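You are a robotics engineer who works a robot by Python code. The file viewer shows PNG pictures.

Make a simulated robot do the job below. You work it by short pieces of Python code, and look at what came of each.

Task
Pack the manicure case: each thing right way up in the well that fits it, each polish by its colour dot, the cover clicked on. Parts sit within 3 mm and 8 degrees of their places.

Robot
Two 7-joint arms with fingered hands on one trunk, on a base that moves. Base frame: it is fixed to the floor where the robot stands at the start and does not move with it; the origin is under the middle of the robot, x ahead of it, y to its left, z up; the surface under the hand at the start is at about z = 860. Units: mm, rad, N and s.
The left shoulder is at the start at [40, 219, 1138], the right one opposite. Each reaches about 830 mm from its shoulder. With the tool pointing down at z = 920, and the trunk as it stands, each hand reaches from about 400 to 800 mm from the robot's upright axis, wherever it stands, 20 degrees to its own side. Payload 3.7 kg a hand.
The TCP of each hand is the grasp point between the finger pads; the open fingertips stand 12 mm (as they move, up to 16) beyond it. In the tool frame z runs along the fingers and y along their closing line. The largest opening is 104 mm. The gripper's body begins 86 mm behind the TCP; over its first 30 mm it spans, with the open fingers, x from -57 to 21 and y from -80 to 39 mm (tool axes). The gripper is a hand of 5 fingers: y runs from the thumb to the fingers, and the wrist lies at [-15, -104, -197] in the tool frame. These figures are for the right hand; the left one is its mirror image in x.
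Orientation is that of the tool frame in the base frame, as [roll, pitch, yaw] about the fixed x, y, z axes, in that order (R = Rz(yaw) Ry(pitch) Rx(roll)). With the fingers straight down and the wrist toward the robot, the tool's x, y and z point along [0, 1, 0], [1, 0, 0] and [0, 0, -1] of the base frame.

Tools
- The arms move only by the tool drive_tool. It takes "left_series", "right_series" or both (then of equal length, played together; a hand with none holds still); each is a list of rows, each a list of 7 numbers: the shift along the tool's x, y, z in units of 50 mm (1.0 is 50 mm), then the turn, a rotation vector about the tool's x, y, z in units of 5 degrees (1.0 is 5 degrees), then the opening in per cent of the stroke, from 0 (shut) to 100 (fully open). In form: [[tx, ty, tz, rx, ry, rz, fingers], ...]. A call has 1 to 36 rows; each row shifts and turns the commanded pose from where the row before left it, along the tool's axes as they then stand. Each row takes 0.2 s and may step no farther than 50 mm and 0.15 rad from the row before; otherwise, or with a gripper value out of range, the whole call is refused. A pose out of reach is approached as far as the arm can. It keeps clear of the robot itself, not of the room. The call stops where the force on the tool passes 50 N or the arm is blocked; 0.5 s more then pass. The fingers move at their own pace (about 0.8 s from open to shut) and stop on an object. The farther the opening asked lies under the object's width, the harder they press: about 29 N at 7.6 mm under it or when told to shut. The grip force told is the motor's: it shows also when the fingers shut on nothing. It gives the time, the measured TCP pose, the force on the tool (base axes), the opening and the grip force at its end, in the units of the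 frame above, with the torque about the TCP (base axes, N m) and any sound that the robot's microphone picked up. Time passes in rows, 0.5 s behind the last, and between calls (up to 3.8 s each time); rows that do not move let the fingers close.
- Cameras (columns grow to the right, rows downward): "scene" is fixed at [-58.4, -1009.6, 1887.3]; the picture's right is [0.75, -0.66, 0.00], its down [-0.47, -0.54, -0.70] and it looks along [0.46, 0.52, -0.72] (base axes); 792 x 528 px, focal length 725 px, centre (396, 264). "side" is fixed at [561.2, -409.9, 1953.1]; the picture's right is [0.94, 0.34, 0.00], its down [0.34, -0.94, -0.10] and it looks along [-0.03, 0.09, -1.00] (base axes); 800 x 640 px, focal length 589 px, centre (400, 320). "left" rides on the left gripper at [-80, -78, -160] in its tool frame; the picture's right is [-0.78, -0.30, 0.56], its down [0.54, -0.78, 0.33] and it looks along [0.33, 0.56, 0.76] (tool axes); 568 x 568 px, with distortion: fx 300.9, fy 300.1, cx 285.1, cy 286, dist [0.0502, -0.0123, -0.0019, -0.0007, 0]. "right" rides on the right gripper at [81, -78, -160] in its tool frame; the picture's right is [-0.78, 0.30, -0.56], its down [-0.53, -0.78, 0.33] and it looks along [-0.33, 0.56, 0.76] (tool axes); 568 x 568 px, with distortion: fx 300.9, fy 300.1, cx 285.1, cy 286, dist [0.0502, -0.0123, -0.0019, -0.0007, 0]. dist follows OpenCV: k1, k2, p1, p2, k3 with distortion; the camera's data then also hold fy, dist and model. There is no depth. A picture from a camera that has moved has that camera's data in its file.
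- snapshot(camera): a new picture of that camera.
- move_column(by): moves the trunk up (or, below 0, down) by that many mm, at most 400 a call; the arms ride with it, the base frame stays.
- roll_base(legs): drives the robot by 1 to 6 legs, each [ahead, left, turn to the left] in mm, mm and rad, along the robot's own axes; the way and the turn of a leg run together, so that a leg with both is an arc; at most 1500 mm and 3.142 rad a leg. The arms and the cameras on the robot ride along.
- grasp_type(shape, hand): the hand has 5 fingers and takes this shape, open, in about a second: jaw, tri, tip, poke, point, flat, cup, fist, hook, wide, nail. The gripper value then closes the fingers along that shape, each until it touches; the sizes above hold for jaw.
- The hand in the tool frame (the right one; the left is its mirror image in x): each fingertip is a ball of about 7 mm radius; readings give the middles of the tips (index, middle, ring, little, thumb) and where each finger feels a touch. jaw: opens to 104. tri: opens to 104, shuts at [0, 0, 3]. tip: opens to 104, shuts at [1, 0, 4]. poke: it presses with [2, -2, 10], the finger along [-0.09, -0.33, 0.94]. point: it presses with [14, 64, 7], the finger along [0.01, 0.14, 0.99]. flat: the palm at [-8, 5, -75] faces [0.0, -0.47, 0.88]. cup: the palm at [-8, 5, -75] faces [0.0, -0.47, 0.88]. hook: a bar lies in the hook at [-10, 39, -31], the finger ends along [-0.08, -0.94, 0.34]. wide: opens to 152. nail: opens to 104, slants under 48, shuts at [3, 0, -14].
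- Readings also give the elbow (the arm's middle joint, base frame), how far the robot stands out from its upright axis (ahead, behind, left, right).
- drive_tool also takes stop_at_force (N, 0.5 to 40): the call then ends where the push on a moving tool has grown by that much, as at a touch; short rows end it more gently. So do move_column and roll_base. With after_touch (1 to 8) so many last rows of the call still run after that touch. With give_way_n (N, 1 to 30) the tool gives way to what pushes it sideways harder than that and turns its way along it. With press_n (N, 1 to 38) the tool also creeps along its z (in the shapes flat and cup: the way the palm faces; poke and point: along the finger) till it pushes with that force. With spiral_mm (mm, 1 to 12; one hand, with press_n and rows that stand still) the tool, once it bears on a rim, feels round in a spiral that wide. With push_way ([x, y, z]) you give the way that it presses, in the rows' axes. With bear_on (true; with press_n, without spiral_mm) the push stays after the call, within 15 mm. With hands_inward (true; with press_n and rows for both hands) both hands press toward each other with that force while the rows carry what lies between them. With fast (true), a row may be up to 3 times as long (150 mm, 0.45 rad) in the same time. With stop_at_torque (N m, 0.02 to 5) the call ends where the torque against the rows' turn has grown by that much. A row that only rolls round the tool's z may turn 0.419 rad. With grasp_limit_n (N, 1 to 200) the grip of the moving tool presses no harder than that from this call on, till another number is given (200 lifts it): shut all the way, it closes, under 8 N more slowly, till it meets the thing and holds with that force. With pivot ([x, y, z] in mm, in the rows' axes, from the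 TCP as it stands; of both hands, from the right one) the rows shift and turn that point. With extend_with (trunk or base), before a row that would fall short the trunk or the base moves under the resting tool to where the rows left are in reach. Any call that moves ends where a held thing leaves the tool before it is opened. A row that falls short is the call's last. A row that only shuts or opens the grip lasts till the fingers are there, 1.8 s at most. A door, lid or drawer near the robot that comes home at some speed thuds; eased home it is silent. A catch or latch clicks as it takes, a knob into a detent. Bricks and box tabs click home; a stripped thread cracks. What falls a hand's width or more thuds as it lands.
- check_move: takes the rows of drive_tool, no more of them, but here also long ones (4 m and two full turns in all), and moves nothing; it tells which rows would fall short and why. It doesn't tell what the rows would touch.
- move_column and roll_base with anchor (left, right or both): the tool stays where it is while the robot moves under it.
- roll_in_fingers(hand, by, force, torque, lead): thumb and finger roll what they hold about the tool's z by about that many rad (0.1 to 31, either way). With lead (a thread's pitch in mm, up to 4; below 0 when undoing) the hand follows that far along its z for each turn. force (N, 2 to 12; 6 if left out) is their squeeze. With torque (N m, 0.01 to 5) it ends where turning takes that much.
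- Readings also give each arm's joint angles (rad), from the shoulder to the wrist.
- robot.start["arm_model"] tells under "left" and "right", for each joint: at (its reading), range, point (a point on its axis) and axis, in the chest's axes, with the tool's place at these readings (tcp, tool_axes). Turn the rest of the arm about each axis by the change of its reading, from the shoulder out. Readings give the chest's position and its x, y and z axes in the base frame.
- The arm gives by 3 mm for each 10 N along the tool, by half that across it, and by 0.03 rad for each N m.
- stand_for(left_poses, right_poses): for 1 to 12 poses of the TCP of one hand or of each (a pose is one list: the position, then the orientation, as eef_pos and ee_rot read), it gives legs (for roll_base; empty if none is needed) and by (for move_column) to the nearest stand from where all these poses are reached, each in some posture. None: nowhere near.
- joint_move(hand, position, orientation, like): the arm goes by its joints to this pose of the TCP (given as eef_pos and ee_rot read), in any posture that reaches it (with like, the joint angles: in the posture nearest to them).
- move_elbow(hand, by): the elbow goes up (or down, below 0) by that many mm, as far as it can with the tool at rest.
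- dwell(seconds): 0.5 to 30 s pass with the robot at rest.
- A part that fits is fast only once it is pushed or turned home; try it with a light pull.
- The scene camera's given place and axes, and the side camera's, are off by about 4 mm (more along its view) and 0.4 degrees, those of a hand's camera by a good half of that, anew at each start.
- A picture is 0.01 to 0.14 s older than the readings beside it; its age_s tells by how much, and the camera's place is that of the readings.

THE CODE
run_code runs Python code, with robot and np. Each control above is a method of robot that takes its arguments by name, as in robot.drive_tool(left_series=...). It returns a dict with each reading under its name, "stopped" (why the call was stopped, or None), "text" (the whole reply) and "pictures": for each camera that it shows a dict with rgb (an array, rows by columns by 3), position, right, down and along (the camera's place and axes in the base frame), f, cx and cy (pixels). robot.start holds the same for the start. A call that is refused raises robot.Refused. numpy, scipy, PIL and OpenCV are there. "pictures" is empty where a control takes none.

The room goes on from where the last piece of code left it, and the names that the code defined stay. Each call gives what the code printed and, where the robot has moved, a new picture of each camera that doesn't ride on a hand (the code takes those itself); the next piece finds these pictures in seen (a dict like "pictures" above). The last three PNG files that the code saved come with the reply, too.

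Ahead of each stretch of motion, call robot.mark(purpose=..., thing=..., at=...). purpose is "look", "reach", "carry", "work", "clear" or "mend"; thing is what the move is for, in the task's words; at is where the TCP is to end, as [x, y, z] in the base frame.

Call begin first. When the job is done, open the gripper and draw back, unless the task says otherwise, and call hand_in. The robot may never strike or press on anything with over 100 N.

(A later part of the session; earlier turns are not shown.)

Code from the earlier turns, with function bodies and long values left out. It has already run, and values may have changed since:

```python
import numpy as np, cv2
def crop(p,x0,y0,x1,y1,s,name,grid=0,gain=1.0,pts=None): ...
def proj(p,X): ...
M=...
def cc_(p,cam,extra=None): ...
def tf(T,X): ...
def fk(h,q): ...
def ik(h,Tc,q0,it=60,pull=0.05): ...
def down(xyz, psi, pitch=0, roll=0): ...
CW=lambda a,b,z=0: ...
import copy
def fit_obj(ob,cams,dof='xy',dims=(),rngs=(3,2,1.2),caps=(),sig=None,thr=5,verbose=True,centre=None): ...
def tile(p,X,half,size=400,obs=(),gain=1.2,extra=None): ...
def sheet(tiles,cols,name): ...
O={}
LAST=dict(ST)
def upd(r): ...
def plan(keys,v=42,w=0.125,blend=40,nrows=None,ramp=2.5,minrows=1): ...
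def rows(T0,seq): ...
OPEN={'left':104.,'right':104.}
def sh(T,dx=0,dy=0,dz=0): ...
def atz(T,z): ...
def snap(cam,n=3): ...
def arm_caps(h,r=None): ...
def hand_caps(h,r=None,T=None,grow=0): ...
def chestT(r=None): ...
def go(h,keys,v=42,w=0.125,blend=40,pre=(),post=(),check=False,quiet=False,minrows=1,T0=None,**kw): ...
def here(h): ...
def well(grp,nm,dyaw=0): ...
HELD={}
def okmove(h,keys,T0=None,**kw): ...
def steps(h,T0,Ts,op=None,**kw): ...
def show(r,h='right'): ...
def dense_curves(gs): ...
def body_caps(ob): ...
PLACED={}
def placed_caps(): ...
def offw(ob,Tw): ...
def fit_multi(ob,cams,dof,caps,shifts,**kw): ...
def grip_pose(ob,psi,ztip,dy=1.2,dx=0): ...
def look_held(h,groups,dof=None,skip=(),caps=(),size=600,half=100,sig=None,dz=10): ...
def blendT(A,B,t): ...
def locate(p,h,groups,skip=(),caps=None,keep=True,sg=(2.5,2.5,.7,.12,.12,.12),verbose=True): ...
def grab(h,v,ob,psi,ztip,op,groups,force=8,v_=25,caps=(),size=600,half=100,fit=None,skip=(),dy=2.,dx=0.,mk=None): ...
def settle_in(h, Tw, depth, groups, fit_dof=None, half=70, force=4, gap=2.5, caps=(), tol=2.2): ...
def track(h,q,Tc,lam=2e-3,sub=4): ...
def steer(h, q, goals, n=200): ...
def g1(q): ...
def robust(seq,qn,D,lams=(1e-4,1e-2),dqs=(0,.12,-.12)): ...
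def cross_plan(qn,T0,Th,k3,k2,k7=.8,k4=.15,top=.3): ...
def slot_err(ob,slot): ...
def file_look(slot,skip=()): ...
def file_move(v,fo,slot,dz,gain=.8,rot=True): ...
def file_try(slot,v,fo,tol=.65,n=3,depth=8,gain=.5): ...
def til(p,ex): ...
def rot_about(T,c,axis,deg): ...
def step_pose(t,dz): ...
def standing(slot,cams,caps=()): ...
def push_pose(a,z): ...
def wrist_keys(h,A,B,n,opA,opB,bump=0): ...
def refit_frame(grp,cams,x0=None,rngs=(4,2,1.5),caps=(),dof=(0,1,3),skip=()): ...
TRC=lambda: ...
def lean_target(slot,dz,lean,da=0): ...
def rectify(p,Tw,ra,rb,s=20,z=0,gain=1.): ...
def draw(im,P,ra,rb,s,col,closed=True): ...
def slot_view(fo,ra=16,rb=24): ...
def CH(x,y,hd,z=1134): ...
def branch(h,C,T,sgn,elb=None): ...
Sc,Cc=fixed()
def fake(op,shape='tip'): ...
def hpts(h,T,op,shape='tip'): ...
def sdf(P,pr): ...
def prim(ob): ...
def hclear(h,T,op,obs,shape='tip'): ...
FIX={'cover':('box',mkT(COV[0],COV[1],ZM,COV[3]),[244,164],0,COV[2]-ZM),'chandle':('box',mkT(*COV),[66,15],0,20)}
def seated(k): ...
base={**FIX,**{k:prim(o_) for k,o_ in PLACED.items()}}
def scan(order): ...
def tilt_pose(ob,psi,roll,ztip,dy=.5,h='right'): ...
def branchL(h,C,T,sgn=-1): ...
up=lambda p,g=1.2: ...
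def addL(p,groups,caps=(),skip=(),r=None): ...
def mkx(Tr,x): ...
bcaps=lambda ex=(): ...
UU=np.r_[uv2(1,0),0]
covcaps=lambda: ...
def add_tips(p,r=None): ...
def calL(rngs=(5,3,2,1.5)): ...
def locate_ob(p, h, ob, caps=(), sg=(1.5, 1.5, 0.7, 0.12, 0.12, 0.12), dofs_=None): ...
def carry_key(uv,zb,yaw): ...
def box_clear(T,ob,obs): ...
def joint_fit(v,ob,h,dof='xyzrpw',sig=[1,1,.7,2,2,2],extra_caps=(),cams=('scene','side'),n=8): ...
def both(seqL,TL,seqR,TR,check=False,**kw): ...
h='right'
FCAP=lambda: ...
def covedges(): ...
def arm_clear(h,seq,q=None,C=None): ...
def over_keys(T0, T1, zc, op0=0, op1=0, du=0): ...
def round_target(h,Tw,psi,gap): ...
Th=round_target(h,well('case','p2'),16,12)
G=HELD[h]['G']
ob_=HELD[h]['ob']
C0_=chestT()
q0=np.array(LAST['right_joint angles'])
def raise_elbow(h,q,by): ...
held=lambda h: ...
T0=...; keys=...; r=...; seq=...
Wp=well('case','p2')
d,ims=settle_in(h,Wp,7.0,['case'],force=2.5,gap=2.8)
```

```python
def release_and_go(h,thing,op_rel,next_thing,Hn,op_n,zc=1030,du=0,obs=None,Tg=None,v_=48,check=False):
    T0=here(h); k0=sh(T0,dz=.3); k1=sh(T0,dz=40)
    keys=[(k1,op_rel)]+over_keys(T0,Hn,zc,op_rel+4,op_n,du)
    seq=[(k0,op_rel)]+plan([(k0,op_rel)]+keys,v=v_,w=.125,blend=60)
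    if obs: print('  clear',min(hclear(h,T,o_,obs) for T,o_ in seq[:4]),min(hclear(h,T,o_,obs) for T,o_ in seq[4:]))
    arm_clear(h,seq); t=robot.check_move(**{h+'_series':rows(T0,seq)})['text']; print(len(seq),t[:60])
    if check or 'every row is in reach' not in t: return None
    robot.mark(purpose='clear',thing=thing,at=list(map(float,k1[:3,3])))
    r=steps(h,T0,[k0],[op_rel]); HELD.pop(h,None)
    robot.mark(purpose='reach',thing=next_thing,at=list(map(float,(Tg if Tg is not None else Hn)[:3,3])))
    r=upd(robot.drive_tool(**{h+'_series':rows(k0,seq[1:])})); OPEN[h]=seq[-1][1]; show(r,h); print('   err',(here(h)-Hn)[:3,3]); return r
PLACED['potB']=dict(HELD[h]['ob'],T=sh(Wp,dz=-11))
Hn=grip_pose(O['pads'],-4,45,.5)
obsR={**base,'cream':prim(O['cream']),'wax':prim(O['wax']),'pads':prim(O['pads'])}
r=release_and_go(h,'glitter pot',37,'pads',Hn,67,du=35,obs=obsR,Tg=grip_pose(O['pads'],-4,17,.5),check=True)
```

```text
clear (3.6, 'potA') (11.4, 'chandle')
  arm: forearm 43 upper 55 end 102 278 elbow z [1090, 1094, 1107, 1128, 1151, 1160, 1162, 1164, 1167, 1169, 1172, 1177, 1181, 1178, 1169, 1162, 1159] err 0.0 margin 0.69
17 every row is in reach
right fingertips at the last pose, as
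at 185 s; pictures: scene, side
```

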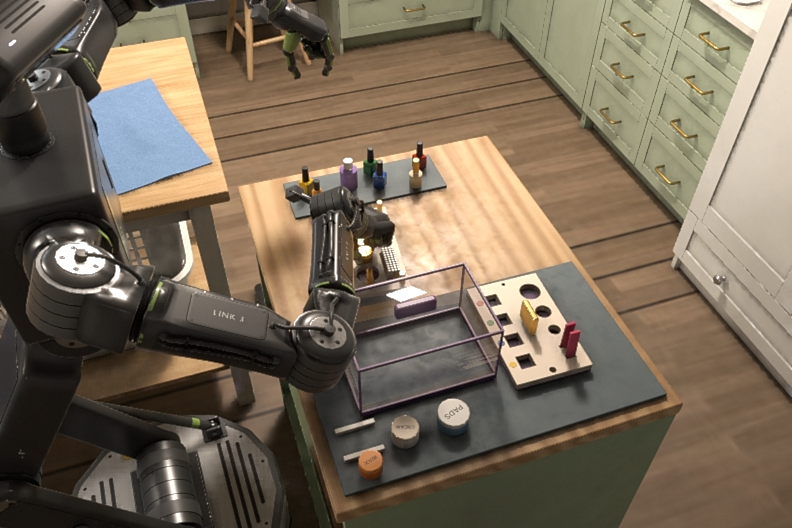

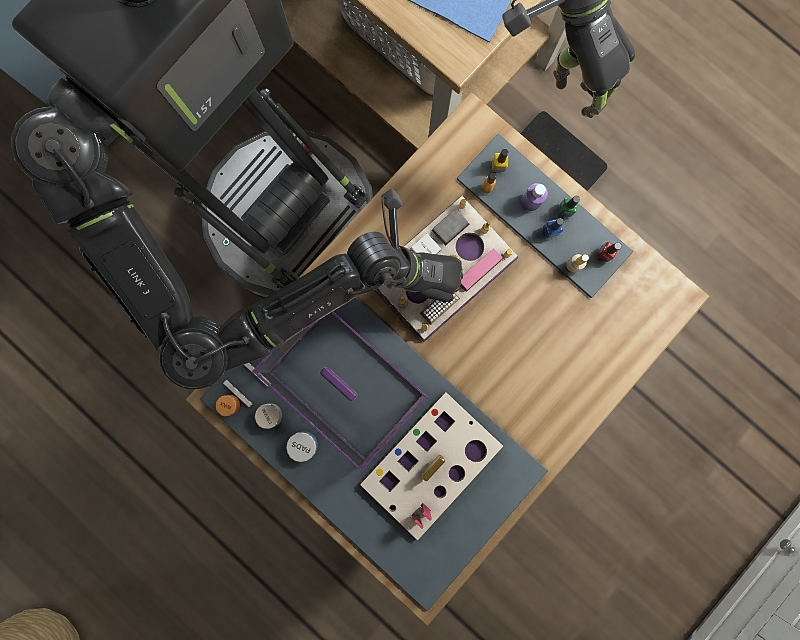

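```python
Hn=grip_pose(O['pads'],-8,45,.5)
r=release_and_go(h,'glitter pot',37,'pads',Hn,67,zc=1044,du=20,obs=obsR,Tg=grip_pose(O['pads'],-8,17,.5))
base['potB']=prim(PLACED['potB'])
def mat_caps(ex=()): return FCAP()+covedges()+[c_ for k in ('pads','cream','wax') if k not in PLACED for c_ in body_caps(O[k])]
p=snap(h,5); v=locate(p,h,['mat2','table'],keep=False,caps=mat_caps())
S_=cc_(snap('side',8),'side'); C_=cc_(snap('scene',8),'scene')
jar=dict(O['pads'],name='pads'); hc=hand_caps(h,T=v['tcp'],grow=1)
j1=fit_multi(jar,[v['pc']],'xy',hc,[np.zeros(3)])
j2=fit_obj(jar,[v['pc'],Sc,Cc],'xy',dims=[(0,'d',0),(0,'z',1)],caps=hc)
sheet([tile(v['pc'],jar['T'][:3,3]+[0,0,14],110,900,[j2],gain=1.35),tile(S_,CW(0,0,0),75,900,[PLACED['potB'],PLACED['tips']])],2,'t.png')
```

```text
clear (3.6, 'potA') (14.4, 'pads')
  arm: forearm 43 upper 55 end 98 278 elbow z [1090, 1094, 1108, 1130, 1154, 1166, 1168, 1170, 1172, 1174, 1177, 1182, 1184, 1179, 1169, 1162, 1159] err 0.0 margin 0.65
17 every row is in reach
right fingertips at the last pose, as 
t=186.5 right [ 562.44 -214.22  892.33] psi 15.8 zax [0.14 0.28] F [1.5, -0.4, 1.5] open 35.4 grip 0.2 elb [ 264. -478. 1091.] stop: None
    ['right_touch: [[2.5, 25.4, 11.8], -, -, -, [3.6, -27.7, 12.8]]']
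t=190.8 right [ 440.24 -585.82  920.43] psi -7.7 zax [-0.03  0.06] F [-0.4, 0.5, 0.2] open 65.1 grip 0.0 elb [  43. -599. 1159.] stop: None
   err [0.58 0.62 4.93]
  located: 41/78 pts, med 0.25 px; tcp [ 439.75 -588.2   920.94] d [-0.3  -0.54  0.42  0.07 -0.09  0.1 ]
  pads: 41/59 med 0.32 pos [ 441.08 -586.78  867.  ] yaw 0.0 moved [ 1.92 -0.41  0.  ] 0.0 deg tilt [0. 0.]
pads pos [ 440.05 -585.8   867.  ] yaw 0.0 tilt [0. 0.] d [0.89 0.57] dims [50.82 30.72] sd [0.13 0.15] [(0, 58, 0.27), (1, 27, 0.47), (2, 32, 0.15)]
at 191 s; pictures: scene, side, t.png
```

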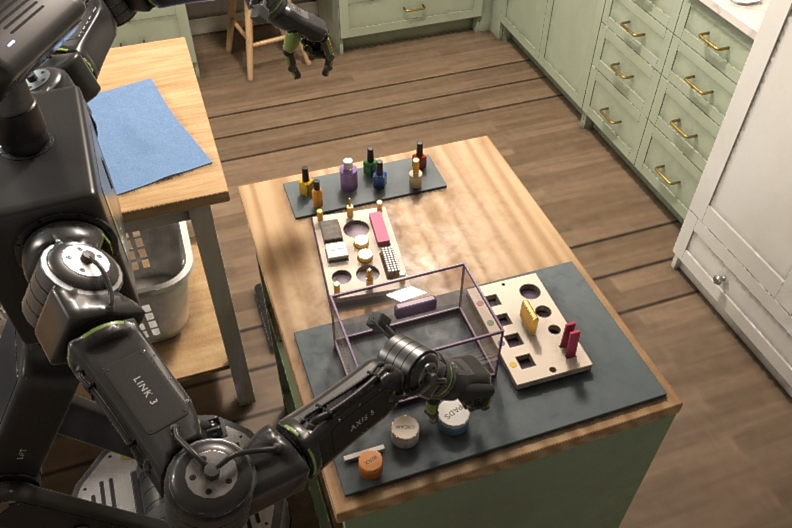

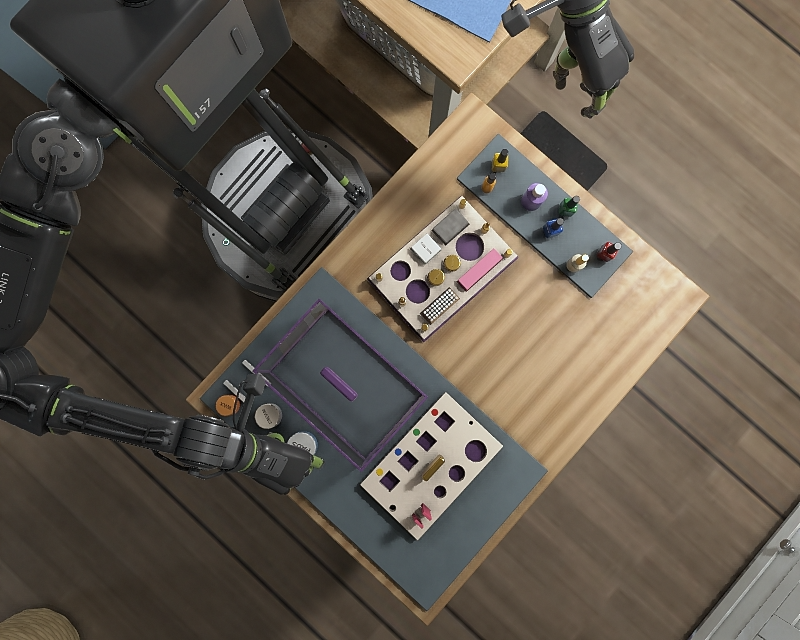

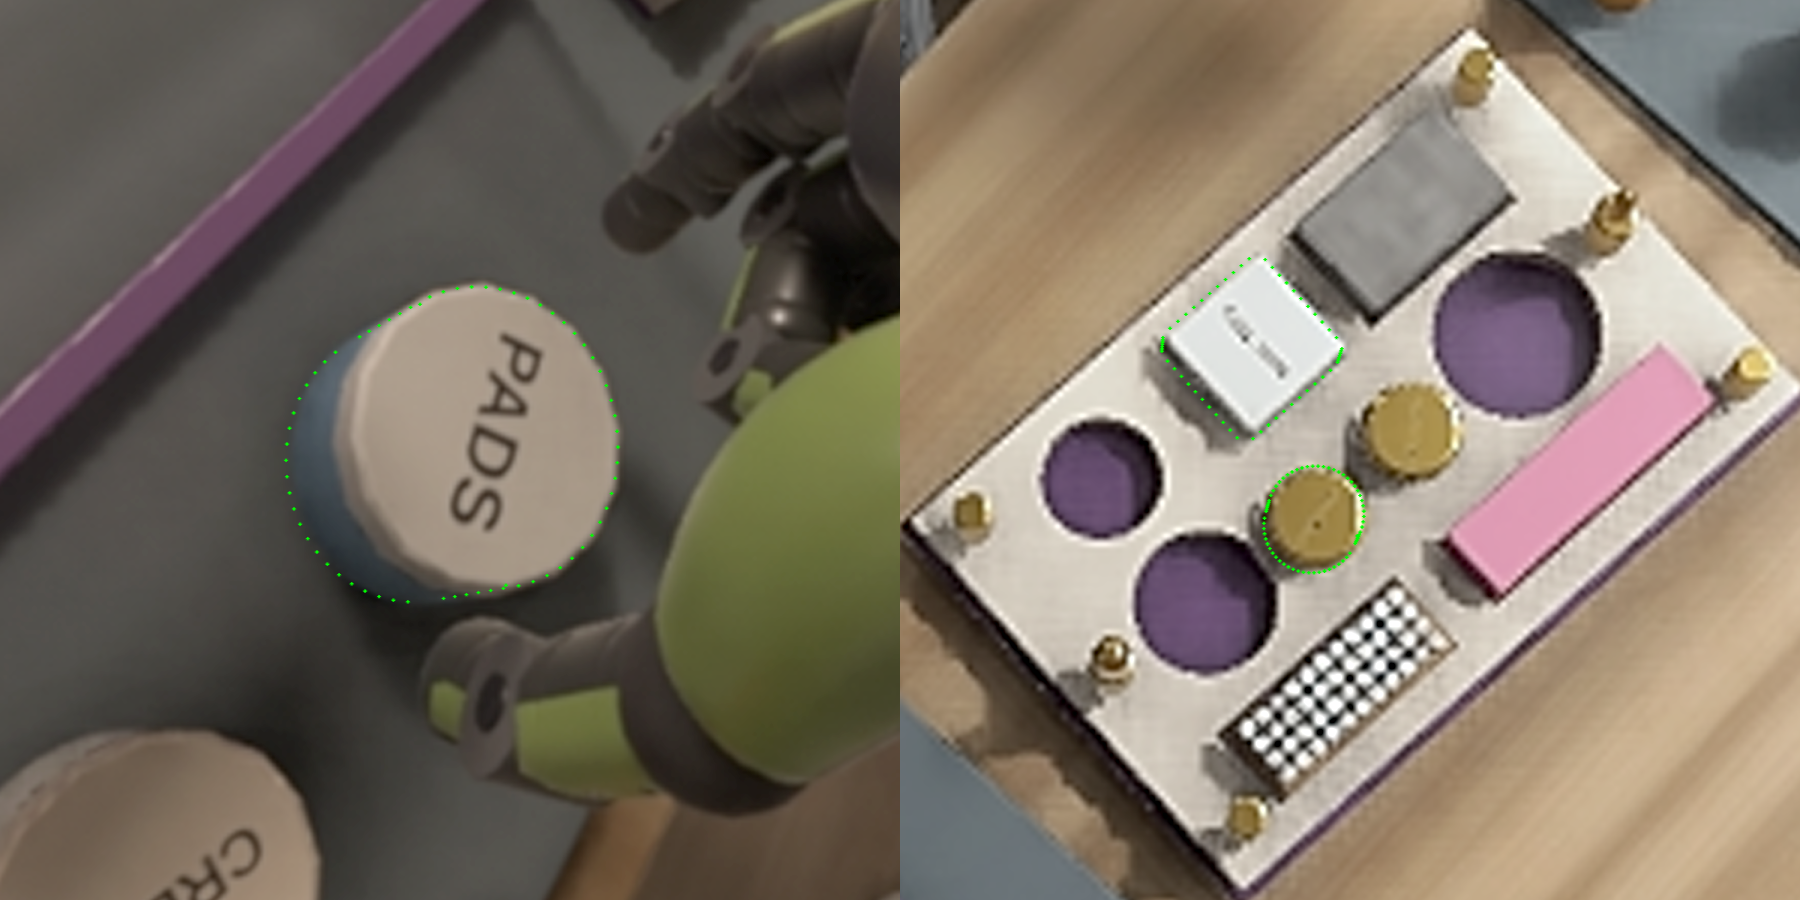

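```python
def jar_fit(v,jar,h='right',dims=[(0,'z',1)],caps=()):
    return fit_obj(jar,[v['pc']],'xy',dims=dims,caps=hand_caps(h,T=v['tcp'],grow=1)+list(caps),rngs=(4,3,2,1.2))
j3=jar_fit(v,j2,dims=[(0,'d',0),(0,'z',1)])
jar['parts']=[dict(jar['parts'][0],d=[50.9],z=[0,29.5],r=[1.8])]
j4=jar_fit(v,dict(jar,T=j2['T']))
cr=jar_fit(v,dict(O['cream'],name='cream'),dims=[])
print('cream shift',cr['T'][:2,3]-O['cream']['T'][:2,3],'pads shift',j4['T'][:2,3]-O['pads']['T'][:2,3])
sheet([tile(v['pc'],jar['T'][:3,3]+[0,0,14],55,900,[j3],gain=1.5),tile(v['pc'],jar['T'][:3,3]+[0,0,14],55,900,[j4],gain=1.5)],2,'t.png')
```

```text
pads pos [ 440.94 -586.99  867.  ] yaw 0.0 tilt [0. 0.] d [ 0.89 -1.2 ] dims [51.86 27.96] sd [0.18 0.25] [(0, 60, 0.22)]
pads pos [ 440.49 -586.22  867.  ] yaw 0.0 tilt [0. 0.] d [ 0.44 -0.42] dims [30.34] sd [0.13 0.16] [(0, 58, 0.23)]
cream pos [ 363.31 -556.25  867.  ] yaw 0.0 tilt [0. 0.] d [0.37 0.15] dims [] sd [0.06 0.07] [(0, 55, 0.49)]
cream shift [0.37 0.15] pads shift [1.33 0.15]
at 191 s; pictures: t.png
```

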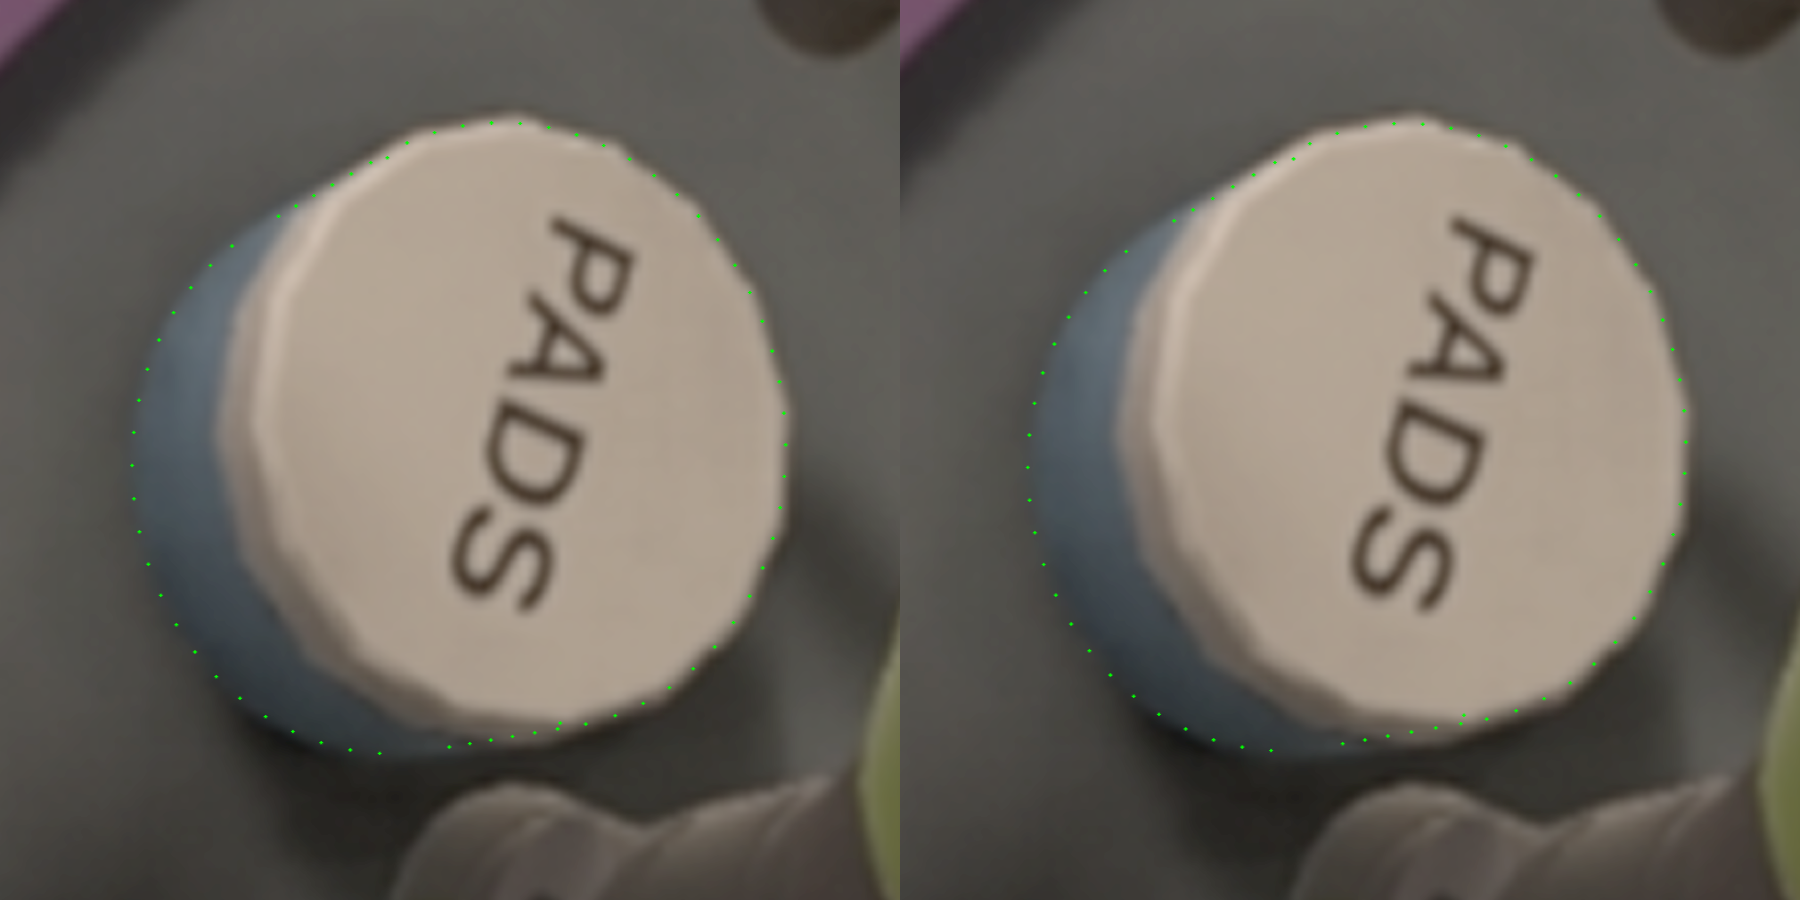

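```python
jar=dict(jar,T=blendT(j3['T'],j4['T'],.2),parts=[dict(jar['parts'][0],d=[51.7],z=[0,28.3],r=[1.8])])
robot.mark(purpose='reach',thing='pads',at=list(map(float,grip_pose(jar,-8,16.5,.5)[:3,3])))
v2,o2,im=grab(h,v,jar,-8,16.5,65,['mat2','table'],force=5,caps=mat_caps(),half=90,size=900,dy=.5)
sheet([im],1,'t.png')
print([(ps_,*hclear(h,round_target(h,well('case','pads'),ps_,-7),59,base)) for ps_ in range(18,35,2)])
```

```text
located: 45/55 pts, med 0.18 px; tcp [ 443.53 -589.24  884.18] d [ 2.03 -2.74  0.65  0.   -0.09 -0.02]
  pads: 26/39 med 0.34 pos [ 439.63 -587.78  867.  ] yaw 0.0 moved [-1.22 -0.94  0.  ] 0.0 deg tilt [0. 0.]
t=193.6 right [ 439.23 -588.24  887.78] psi -8.2 zax [-0.51 -0.1 ] F [-0.8, -0.1, 0.5] open 46.4 grip 4.9 elb [  46. -597. 1149.] stop: None
    ['right_touch: [[-0.6, 24.2, 4.4], -, -, -, [-1.4, -27.2, 3.2]]']
  located: 68/73 pts, med 0.14 px; tcp [ 436.98 -586.03  886.67] d [-0.7  -0.5   0.22 -0.05  0.   -0.01]
  pads: 27/38 med 0.27 pos [ 435.79 -586.55  867.  ] yaw 0.0 moved [-4.21  0.95  0.  ] 0.0 deg tilt [0. 0.]
  in hand [-0.62 -0.92 19.68]
  touches above the bottom: [15.0, 16.7] tips [[-0.1, 29.2, 3.7], [-7.2, -3.8, -52.8], [0.4, -32.5, 3.3]]
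[(18, -0.8, 'pum'), (20, 0.1, 'pum'), (22, 1.0, 'pum'), (24, 2.0, 'pum'), (26, 3.0, 'pum'), (28, 4.0, 'pum'), (30, 3.6, 'potA'), (32, 2.4, 'potA'), (34, 1.1, 'potA')]
at 194 s; pictures: scene, side, t.png
```

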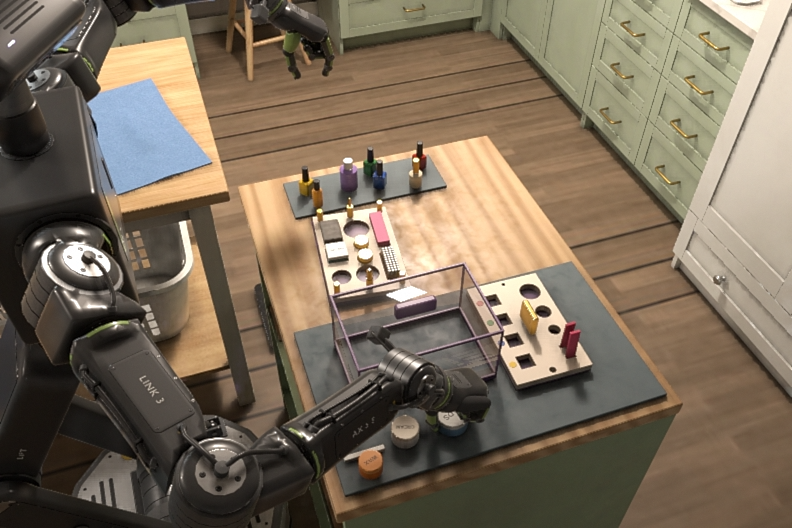

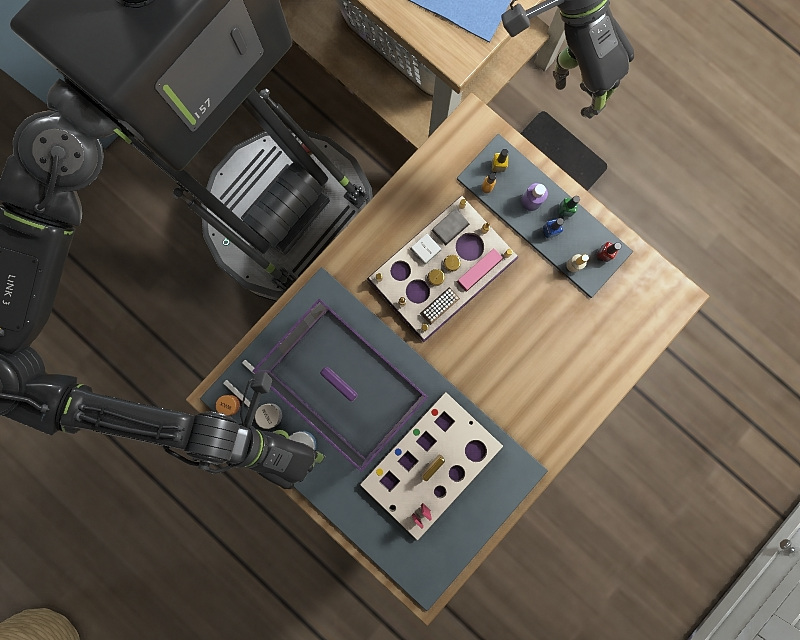

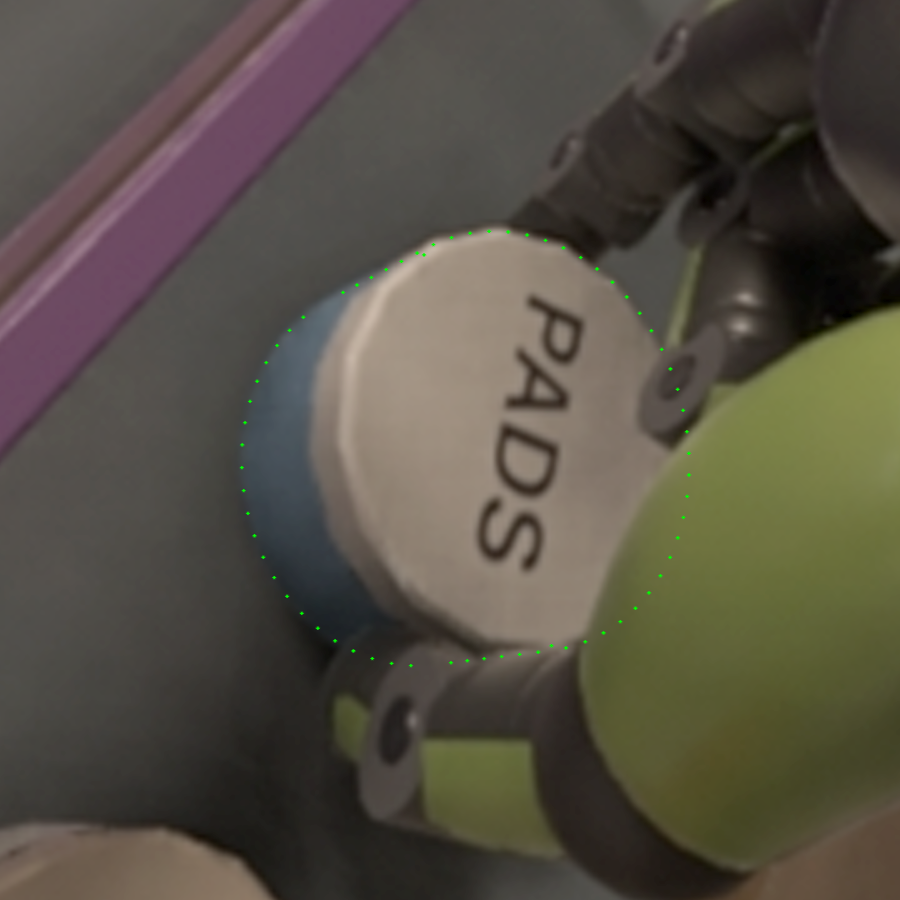

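```python
def carry_over(h,thing,T0,Tw,psi,obs,zc=1052,du=15,gap=12,v_=34):
    G=HELD[h]['G']; ob_=HELD[h]['ob']; Th=round_target(h,Tw,psi,gap); op=ob_['parts'][0]['d'][0]
    a=atz(T0,zc); b=atz(Th,zc); m=blendT(a,b,.5); m[:3,3]+=UU*du+[0,0,6]
    keys=[(a,0),(m,0),(b,0),(Th,0)]
    seq=go(h,keys,v=v_,w=.1,blend=60,T0=T0,check=1); arm_clear(h,seq)
    cv={k:FIX[k] for k in('cover','chandle')}
    mb=min(box_clear(T@G,ob_,cv) for T,_ in seq); mh=min(hclear(h,T,op,obs) for T,_ in seq); mo=min(box_clear(T@G,ob_,obs) for T,_ in seq); print(mb,mh,mo)
    if mb[0]<12 or mh[0]<5 or mo[0]<3 or not okmove(h,keys,T0=T0,v=v_,w=.1,blend=60): print('NOT MOVED'); return None
    robot.mark(purpose='carry',thing=thing,at=list(map(float,sh(Th,dz=-gap-7)[:3,3])))
    r=go(h,keys,v=v_,w=.1,blend=60,T0=T0)
    if r['stopped']: return None
    v,ob,im=look_held(h,['case'],half=110,size=900,dof='xyz',sig=[1.5,1.5,.7,1,1,1]); offw(ob,Tw); print((np.linalg.inv(v['tcp'])@ob['T'])[:3,3],G[:3,3]); return im
Wp=well('case','pads')
im=carry_over(h,'pads',v2['tcp'],Wp,28,{**base,'cream':prim(O['cream'])})
if im is not None: sheet([im],1,'t.png')
```

```text
25 rows; elbow z [1153 1159 1168 1176 1183 1186 1186 1183 1180 1177 1175 1174 1172 1172 1171 1171 1172 1173 1173 1164 1149 1132 1116 1106 1103] err 0.0 margin [1.55 0.57 1.16 0.65 1.55 0.71 2.47] end elbow [ 316.71 -413.74 1103.33]
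  arm: forearm 58 upper 57 end 58 57 elbow z [1153, 1159, 1168, 1176, 1183, 1186, 1186, 1183, 1180, 1177, 1175, 1174, 1172, 1172, 1171, 1171, 1172, 1173, 1173, 1164, 1149, 1132, 1116, 1106, 1103] err 0.0 margin 0.57
(20.2, 'chandle') (12.3, 'pinthin') (6.6, 'potA')
t=199.5 right [ 602.98 -135.33  912.87] psi 28.1 zax [0.13 0.2 ] F [-0.3, 0.3, 0.2] open 45.8 grip 5.4 elb [ 314. -418. 1105.] stop: None
    ['right_touch: [[-0.7, 23.6, 4.4], -, -, -, [0.2, -27.1, 3.1]]']
    rows 25 err [0.01 2.38 1.86] [ 0.2  -0.13  0.14]
  located: 60/69 pts, med 0.12 px; tcp [ 603.51 -134.96  914.64] d [ 1.13  1.45 -0.42 -0.01  0.05 -0.02]
  pads: 25/38 med 0.24 pos [ 601.55 -135.    894.16] yaw 36.5 moved [-1.52  0.87 -0.8 ] -0.0 deg tilt [-0.6  -0.61]
  off the well (a,b,z) [ 2.82  2.55 14.83] yaw -25.1 tilt [-0.82  0.24]
[ 0.86 -1.85 20.48] [-0.62 -0.92 19.68]
at 200 s; pictures: scene, side, t.png
```

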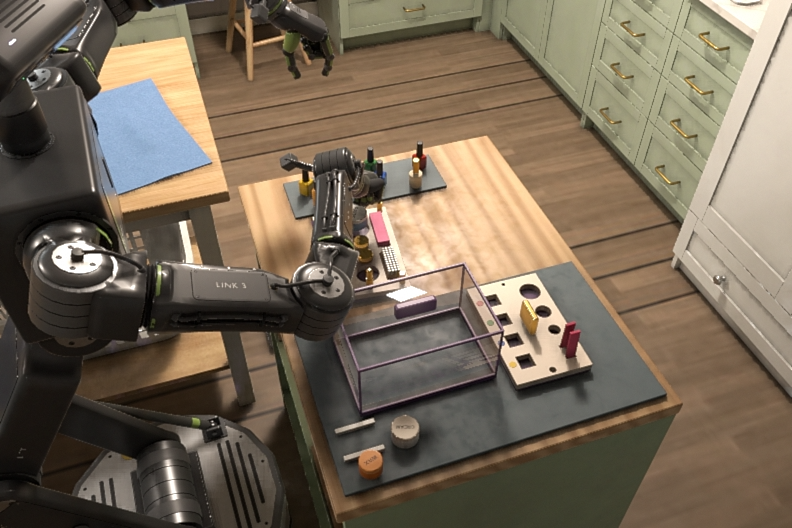

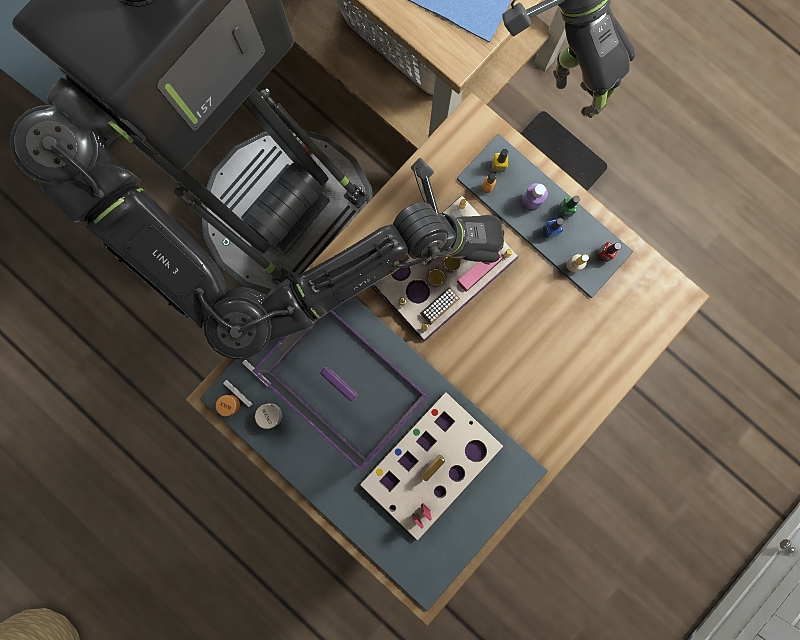

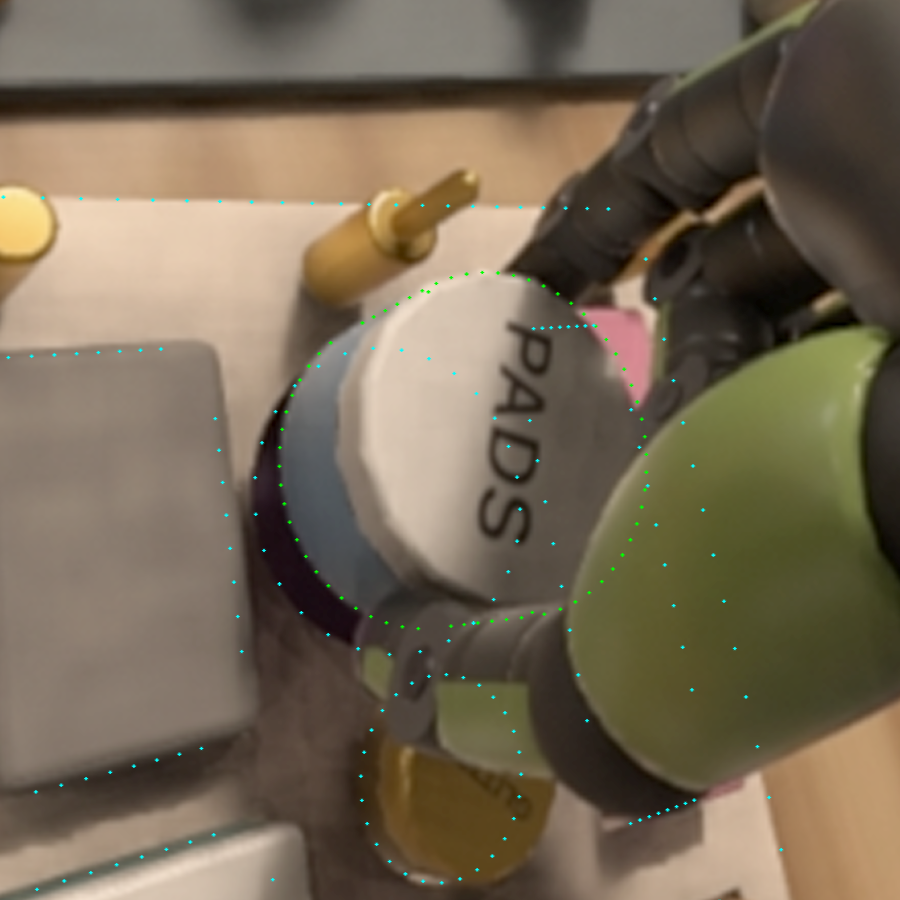

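```python
POSTS=lambda:[(CW(a,b,0),CW(a,b,27),7) for a in(-103.4,103.4) for b in(-62,62)]+[(CW(a,0,0),CW(a,0,47),7) for a in(103.6,-102.3)]
def small_caps(ob):
    # tight cover of a seated thing, for masking
    pa=ob['parts'][0]; z1=max(q['z'][1] for q in ob['parts'])
    if pa['k']=='cyl': r_=pa['d'][0]/2; return [(tf(ob['T'],[r_*.6*np.cos(a),r_*.6*np.sin(a),z1-8]),tf(ob['T'],[r_*.6*np.cos(a+1.05),r_*.6*np.sin(a+1.05),z1-8]),max(11,r_*.5)) for a in np.arange(6)*1.047]
    L,Wd=pa['d']; n=max(2,int(Wd/12)); return [(tf(ob['T'],[-L/2+7,y,z1-7]),tf(ob['T'],[L/2-7,y,z1-7]),12) for y in np.linspace(-Wd/2+7,Wd/2-7,n)]
_pc=placed_caps
def placed_caps(): return [c for o_ in PLACED.values() for c in small_caps(o_)]+POSTS()
def look2(h,groups,Tw,sig=[1.2,1.2,.7,3,3,2],cams=('scene',),skip=None,caps=(),half=80):
    p=snap(h,5); H=HELD[h]; ob=copy.deepcopy(H['ob']); ob['T']=here(h)@H['G']; rd=ob['parts'][0]['k']=='cyl'
    skip=[('case.'+{'potA':'p1','potB':'p2'}.get(k,k)) for k in PLACED] if skip is None else skip
    v=locate(p,h,groups,skip,caps=[(ob['T'][:3,3]+[0,0,8],ob['T'][:3,3]+[0,0,max(q['z'][1] for q in ob['parts'])-8],ob['parts'][0]['d'][0]*(.56 if rd else .75))]+placed_caps()+list(caps),keep=False)
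    ob['T']=v['tcp']@H['G']; cs=[v['pc']]+[cc_(snap(c_,8),c_) for c_ in cams]
    hc=hand_caps(h,T=v['tcp'],grow=1)+arm_caps(h)[-2:]
    o=fit_obj(ob,cs,'xyzrp' if rd else 'xyzrpw',caps=hc,sig=sig,centre=v['tcp'][:3,3],rngs=(4,3,2,1.2)); offw(o,Tw); print('   G',(np.linalg.inv(v['tcp'])@o['T'])[:3,3],H['G'][:3,3])
    X=np.concatenate([c[0] for k,c in dense_curves(groups[:1]).items() if k not in skip])
    return v,o,[tile(v['pc'],o['T'][:3,3]+[0,0,10],half,900,[o],extra=X,gain=1.35)]+[tile(c_,o['T'][:3,3]+[0,0,10],30,900,[o]) for c_ in cs[1:2]]
v,o,ims=look2(h,['case','mat1'],Wp,caps=bcaps()); sheet(ims,2,'t.png')
```

```text
located: 134/165 pts, med 0.18 px; tcp [ 603.55 -135.08  914.5 ] d [ 1.18  1.33 -0.56  0.03 -0.03 -0.09]
pads pos [ 601.85 -135.65  894.67] yaw 36.4 tilt [ 0.33 -0.99] d [-0.94  0.21 -0.16  0.34  1.01] dims [] sd [0.93 0.93 0.68 2.78 2.71] [(1, 7, 0.27)]
  off the well (a,b,z) [ 2.39  1.98 15.34] yaw -25.2 tilt [-0.71 -0.76]
   G [ 0.28 -1.9  19.83] [-0.62 -0.92 19.68]
at 200 s; pictures: t.png
```

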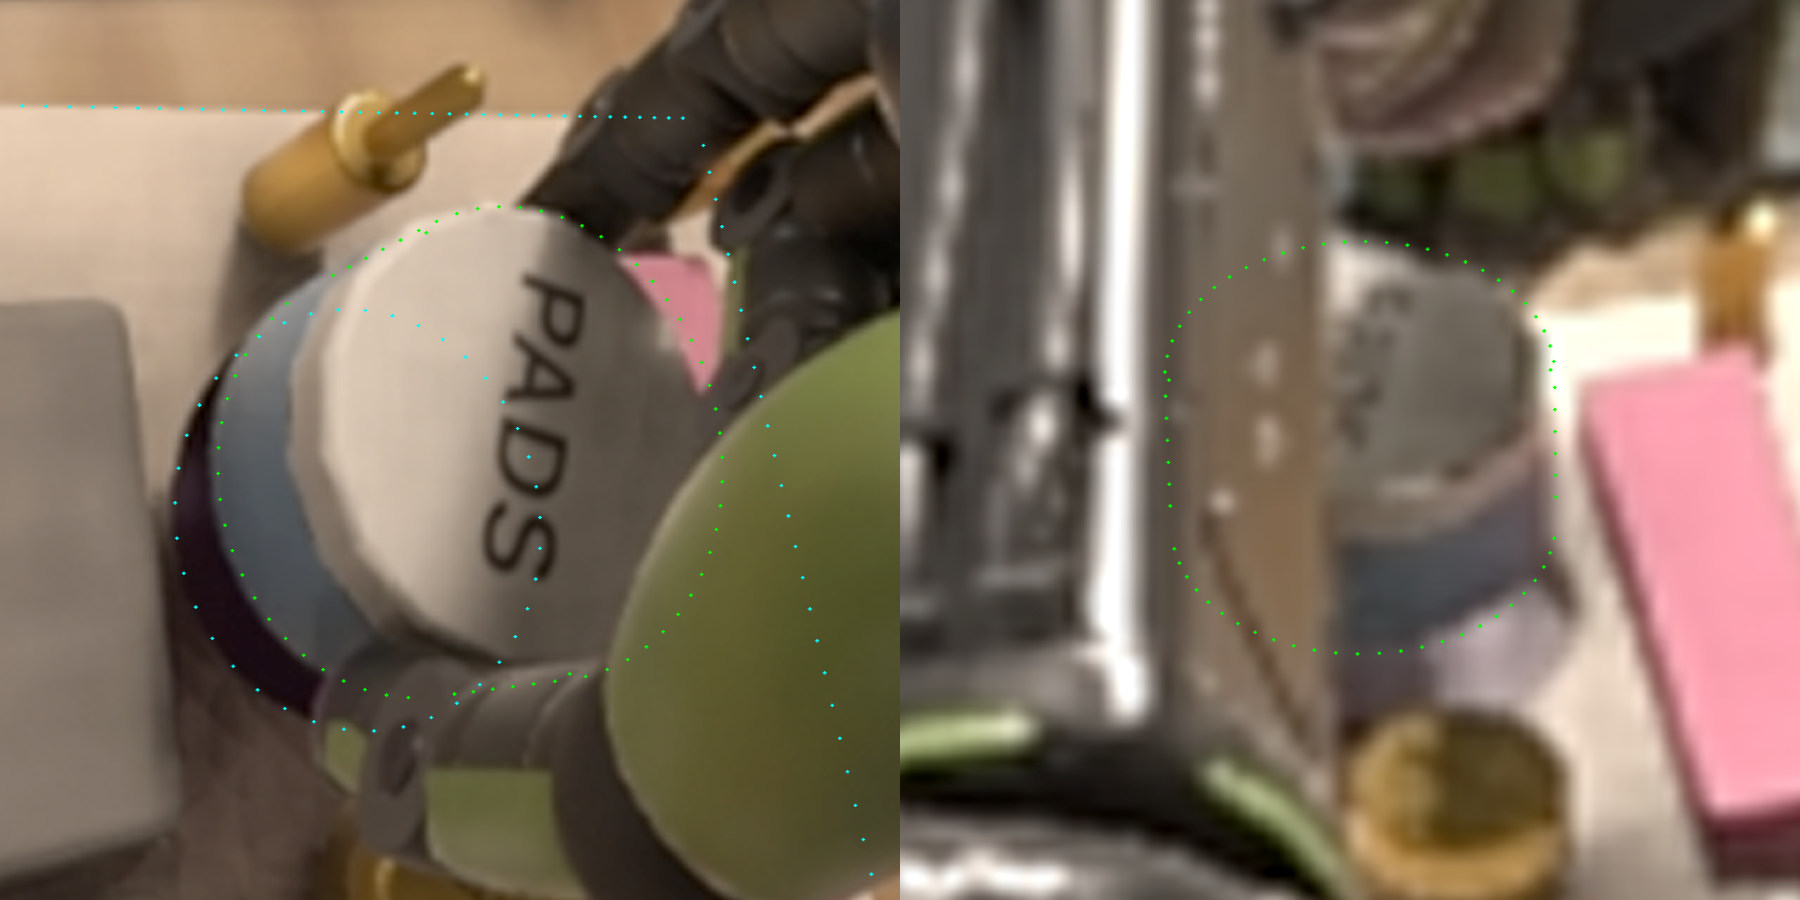

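```python
def look2(h,groups,Tw,sig=[1.2,1.2,.7,3,3,2],cams=('scene',),skip=None,caps=(),half=80):
    p=snap(h,5); H=HELD[h]; ob=copy.deepcopy(H['ob']); ob['T']=here(h)@H['G']; rd=ob['parts'][0]['k']=='cyl'
    skip=[('case.'+{'potA':'p1','potB':'p2'}.get(k,k)) for k in PLACED] if skip is None else skip
    v=locate(p,h,groups,skip,caps=[(ob['T'][:3,3]+[0,0,8],ob['T'][:3,3]+[0,0,max(q['z'][1] for q in ob['parts'])-8],ob['parts'][0]['d'][0]*(.56 if rd else .75))]+placed_caps()+list(caps),keep=False)
    ob['T']=v['tcp']@H['G']; cs=[v['pc']]+[cc_(snap(c_,8),c_) for c_ in cams]
    A,B,_=arm_caps(h)[-2]; hc=hand_caps(h,T=v['tcp'],grow=1)+[(A,B,46)]
    o=fit_obj(ob,cs,'xyzrp' if rd else 'xyzrpw',caps=hc,sig=sig,centre=v['tcp'][:3,3],rngs=(4,3,2,1.2)); offw(o,Tw); print('   G',(np.linalg.inv(v['tcp'])@o['T'])[:3,3],H['G'][:3,3],'tilt in hand',np.degrees((np.linalg.inv(v['tcp'])@o['T'])[:2,2]))
    X=np.concatenate([c[0] for k,c in dense_curves(groups[:1]).items() if k not in skip])
    return v,o,[tile(v['pc'],o['T'][:3,3]+[0,0,10],half,900,[o],extra=X,gain=1.35)]+[tile(c_,o['T'][:3,3]+[0,0,10],30,900,[o]) for c_ in cs[1:2]]
v,o,ims=look2(h,['case','mat1'],Wp,caps=bcaps()); sheet(ims,2,'t.png')
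```

```text
located: 134/165 pts, med 0.17 px; tcp [ 603.56 -135.08  914.49] d [ 1.18  1.33 -0.58  0.03 -0.03 -0.09]
pads pos [ 600.09 -135.19  894.55] yaw 36.5 tilt [ 5.19 -0.41] d [-1.04  0.87 -0.41 -0.24  5.87] dims [] sd [0.21 0.14 0.4  0.76 1.33] [(0, 39, 0.24), (1, 26, 0.39)]
  off the well (a,b,z) [ 1.96  3.74 15.22] yaw -25.1 tilt [ 2.1  -4.76]
   G [ 1.51 -3.23 19.92] [-0.62 -0.92 19.68] tilt in hand [-2.74  4.74]
at 200 s; pictures: t.png
```

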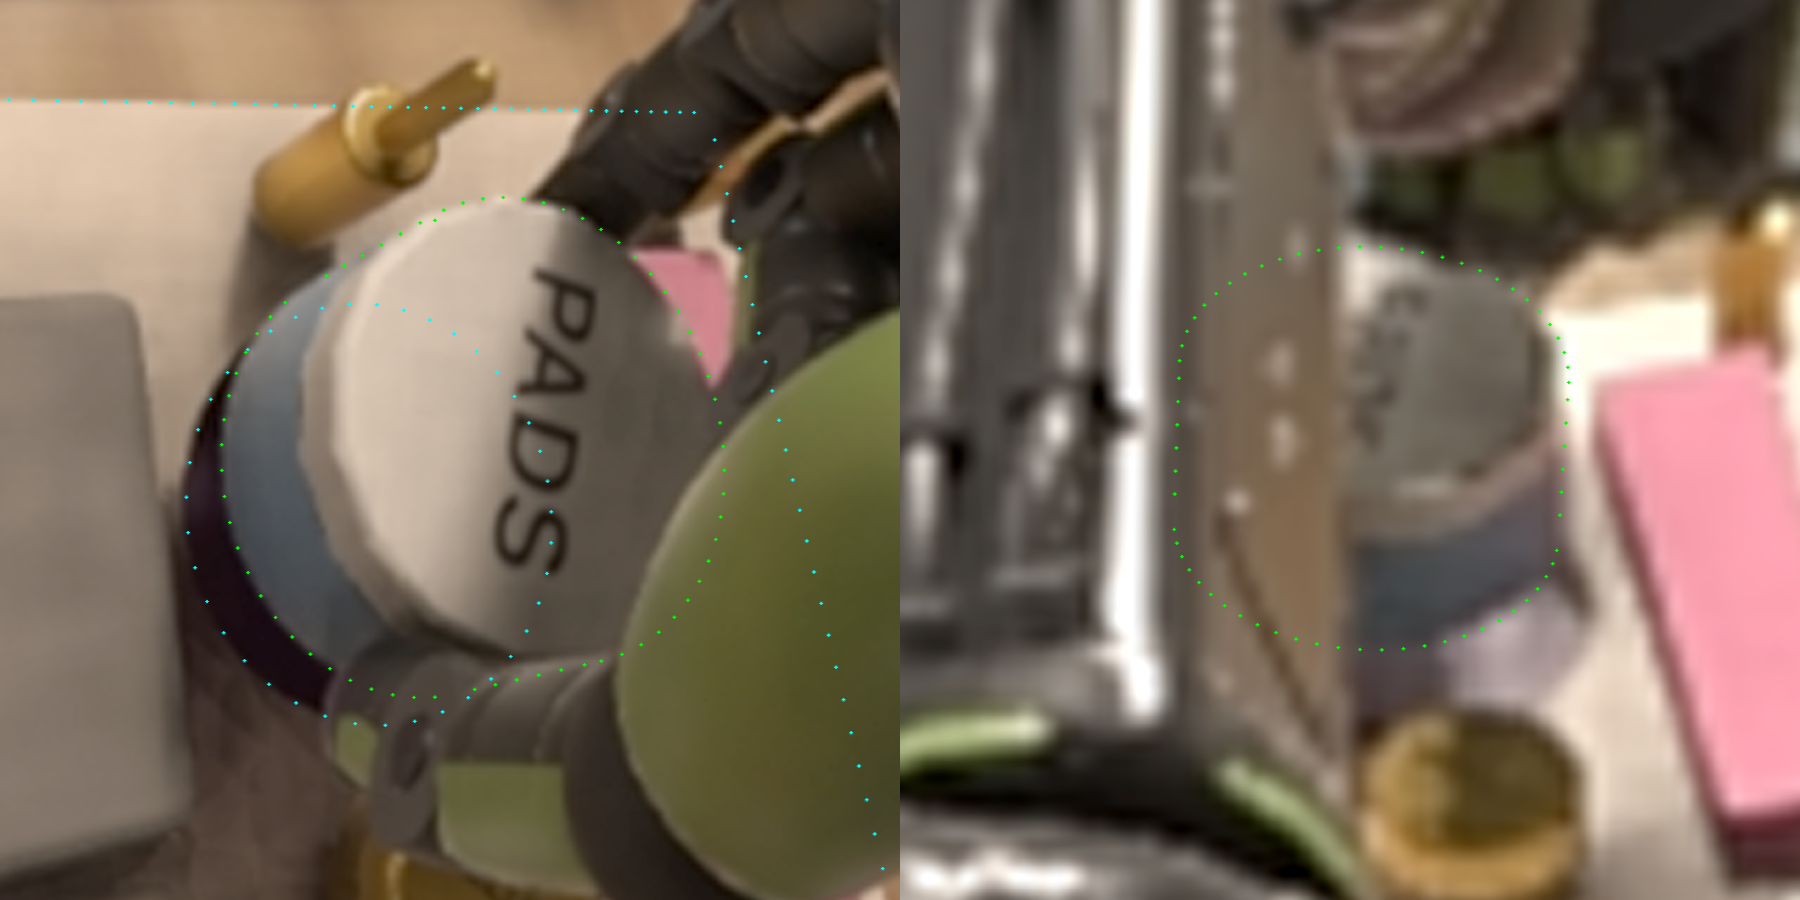

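```python
def lid_obs(p,ob,Tcam_tcp,T,zl):
    pass
pa,pb=v2['p'],v['p']; c=proj(v['pc'],o['T'][:3,3]+[0,0,14]).astype(int)
A_=crop(pa,c[0]-60,c[1]-60,c[0]+60,c[1]+60,5,None,0,1.5); B_=crop(pb,c[0]-60,c[1]-60,c[0]+60,c[1]+60,5,None,0,1.5)
g_=lambda a:cv2.cvtColor(a,cv2.COLOR_RGB2GRAY).astype(np.float32)
nrm=lambda a:np.clip(128+(g_(a)-cv2.GaussianBlur(g_(a),(0,0),14))*3,0,255).astype(np.uint8)
sheet([A_,B_,np.dstack([nrm(A_),nrm(B_),nrm(B_)])],3,'t.png')
```

```text
at 200 s; pictures: t.png
```

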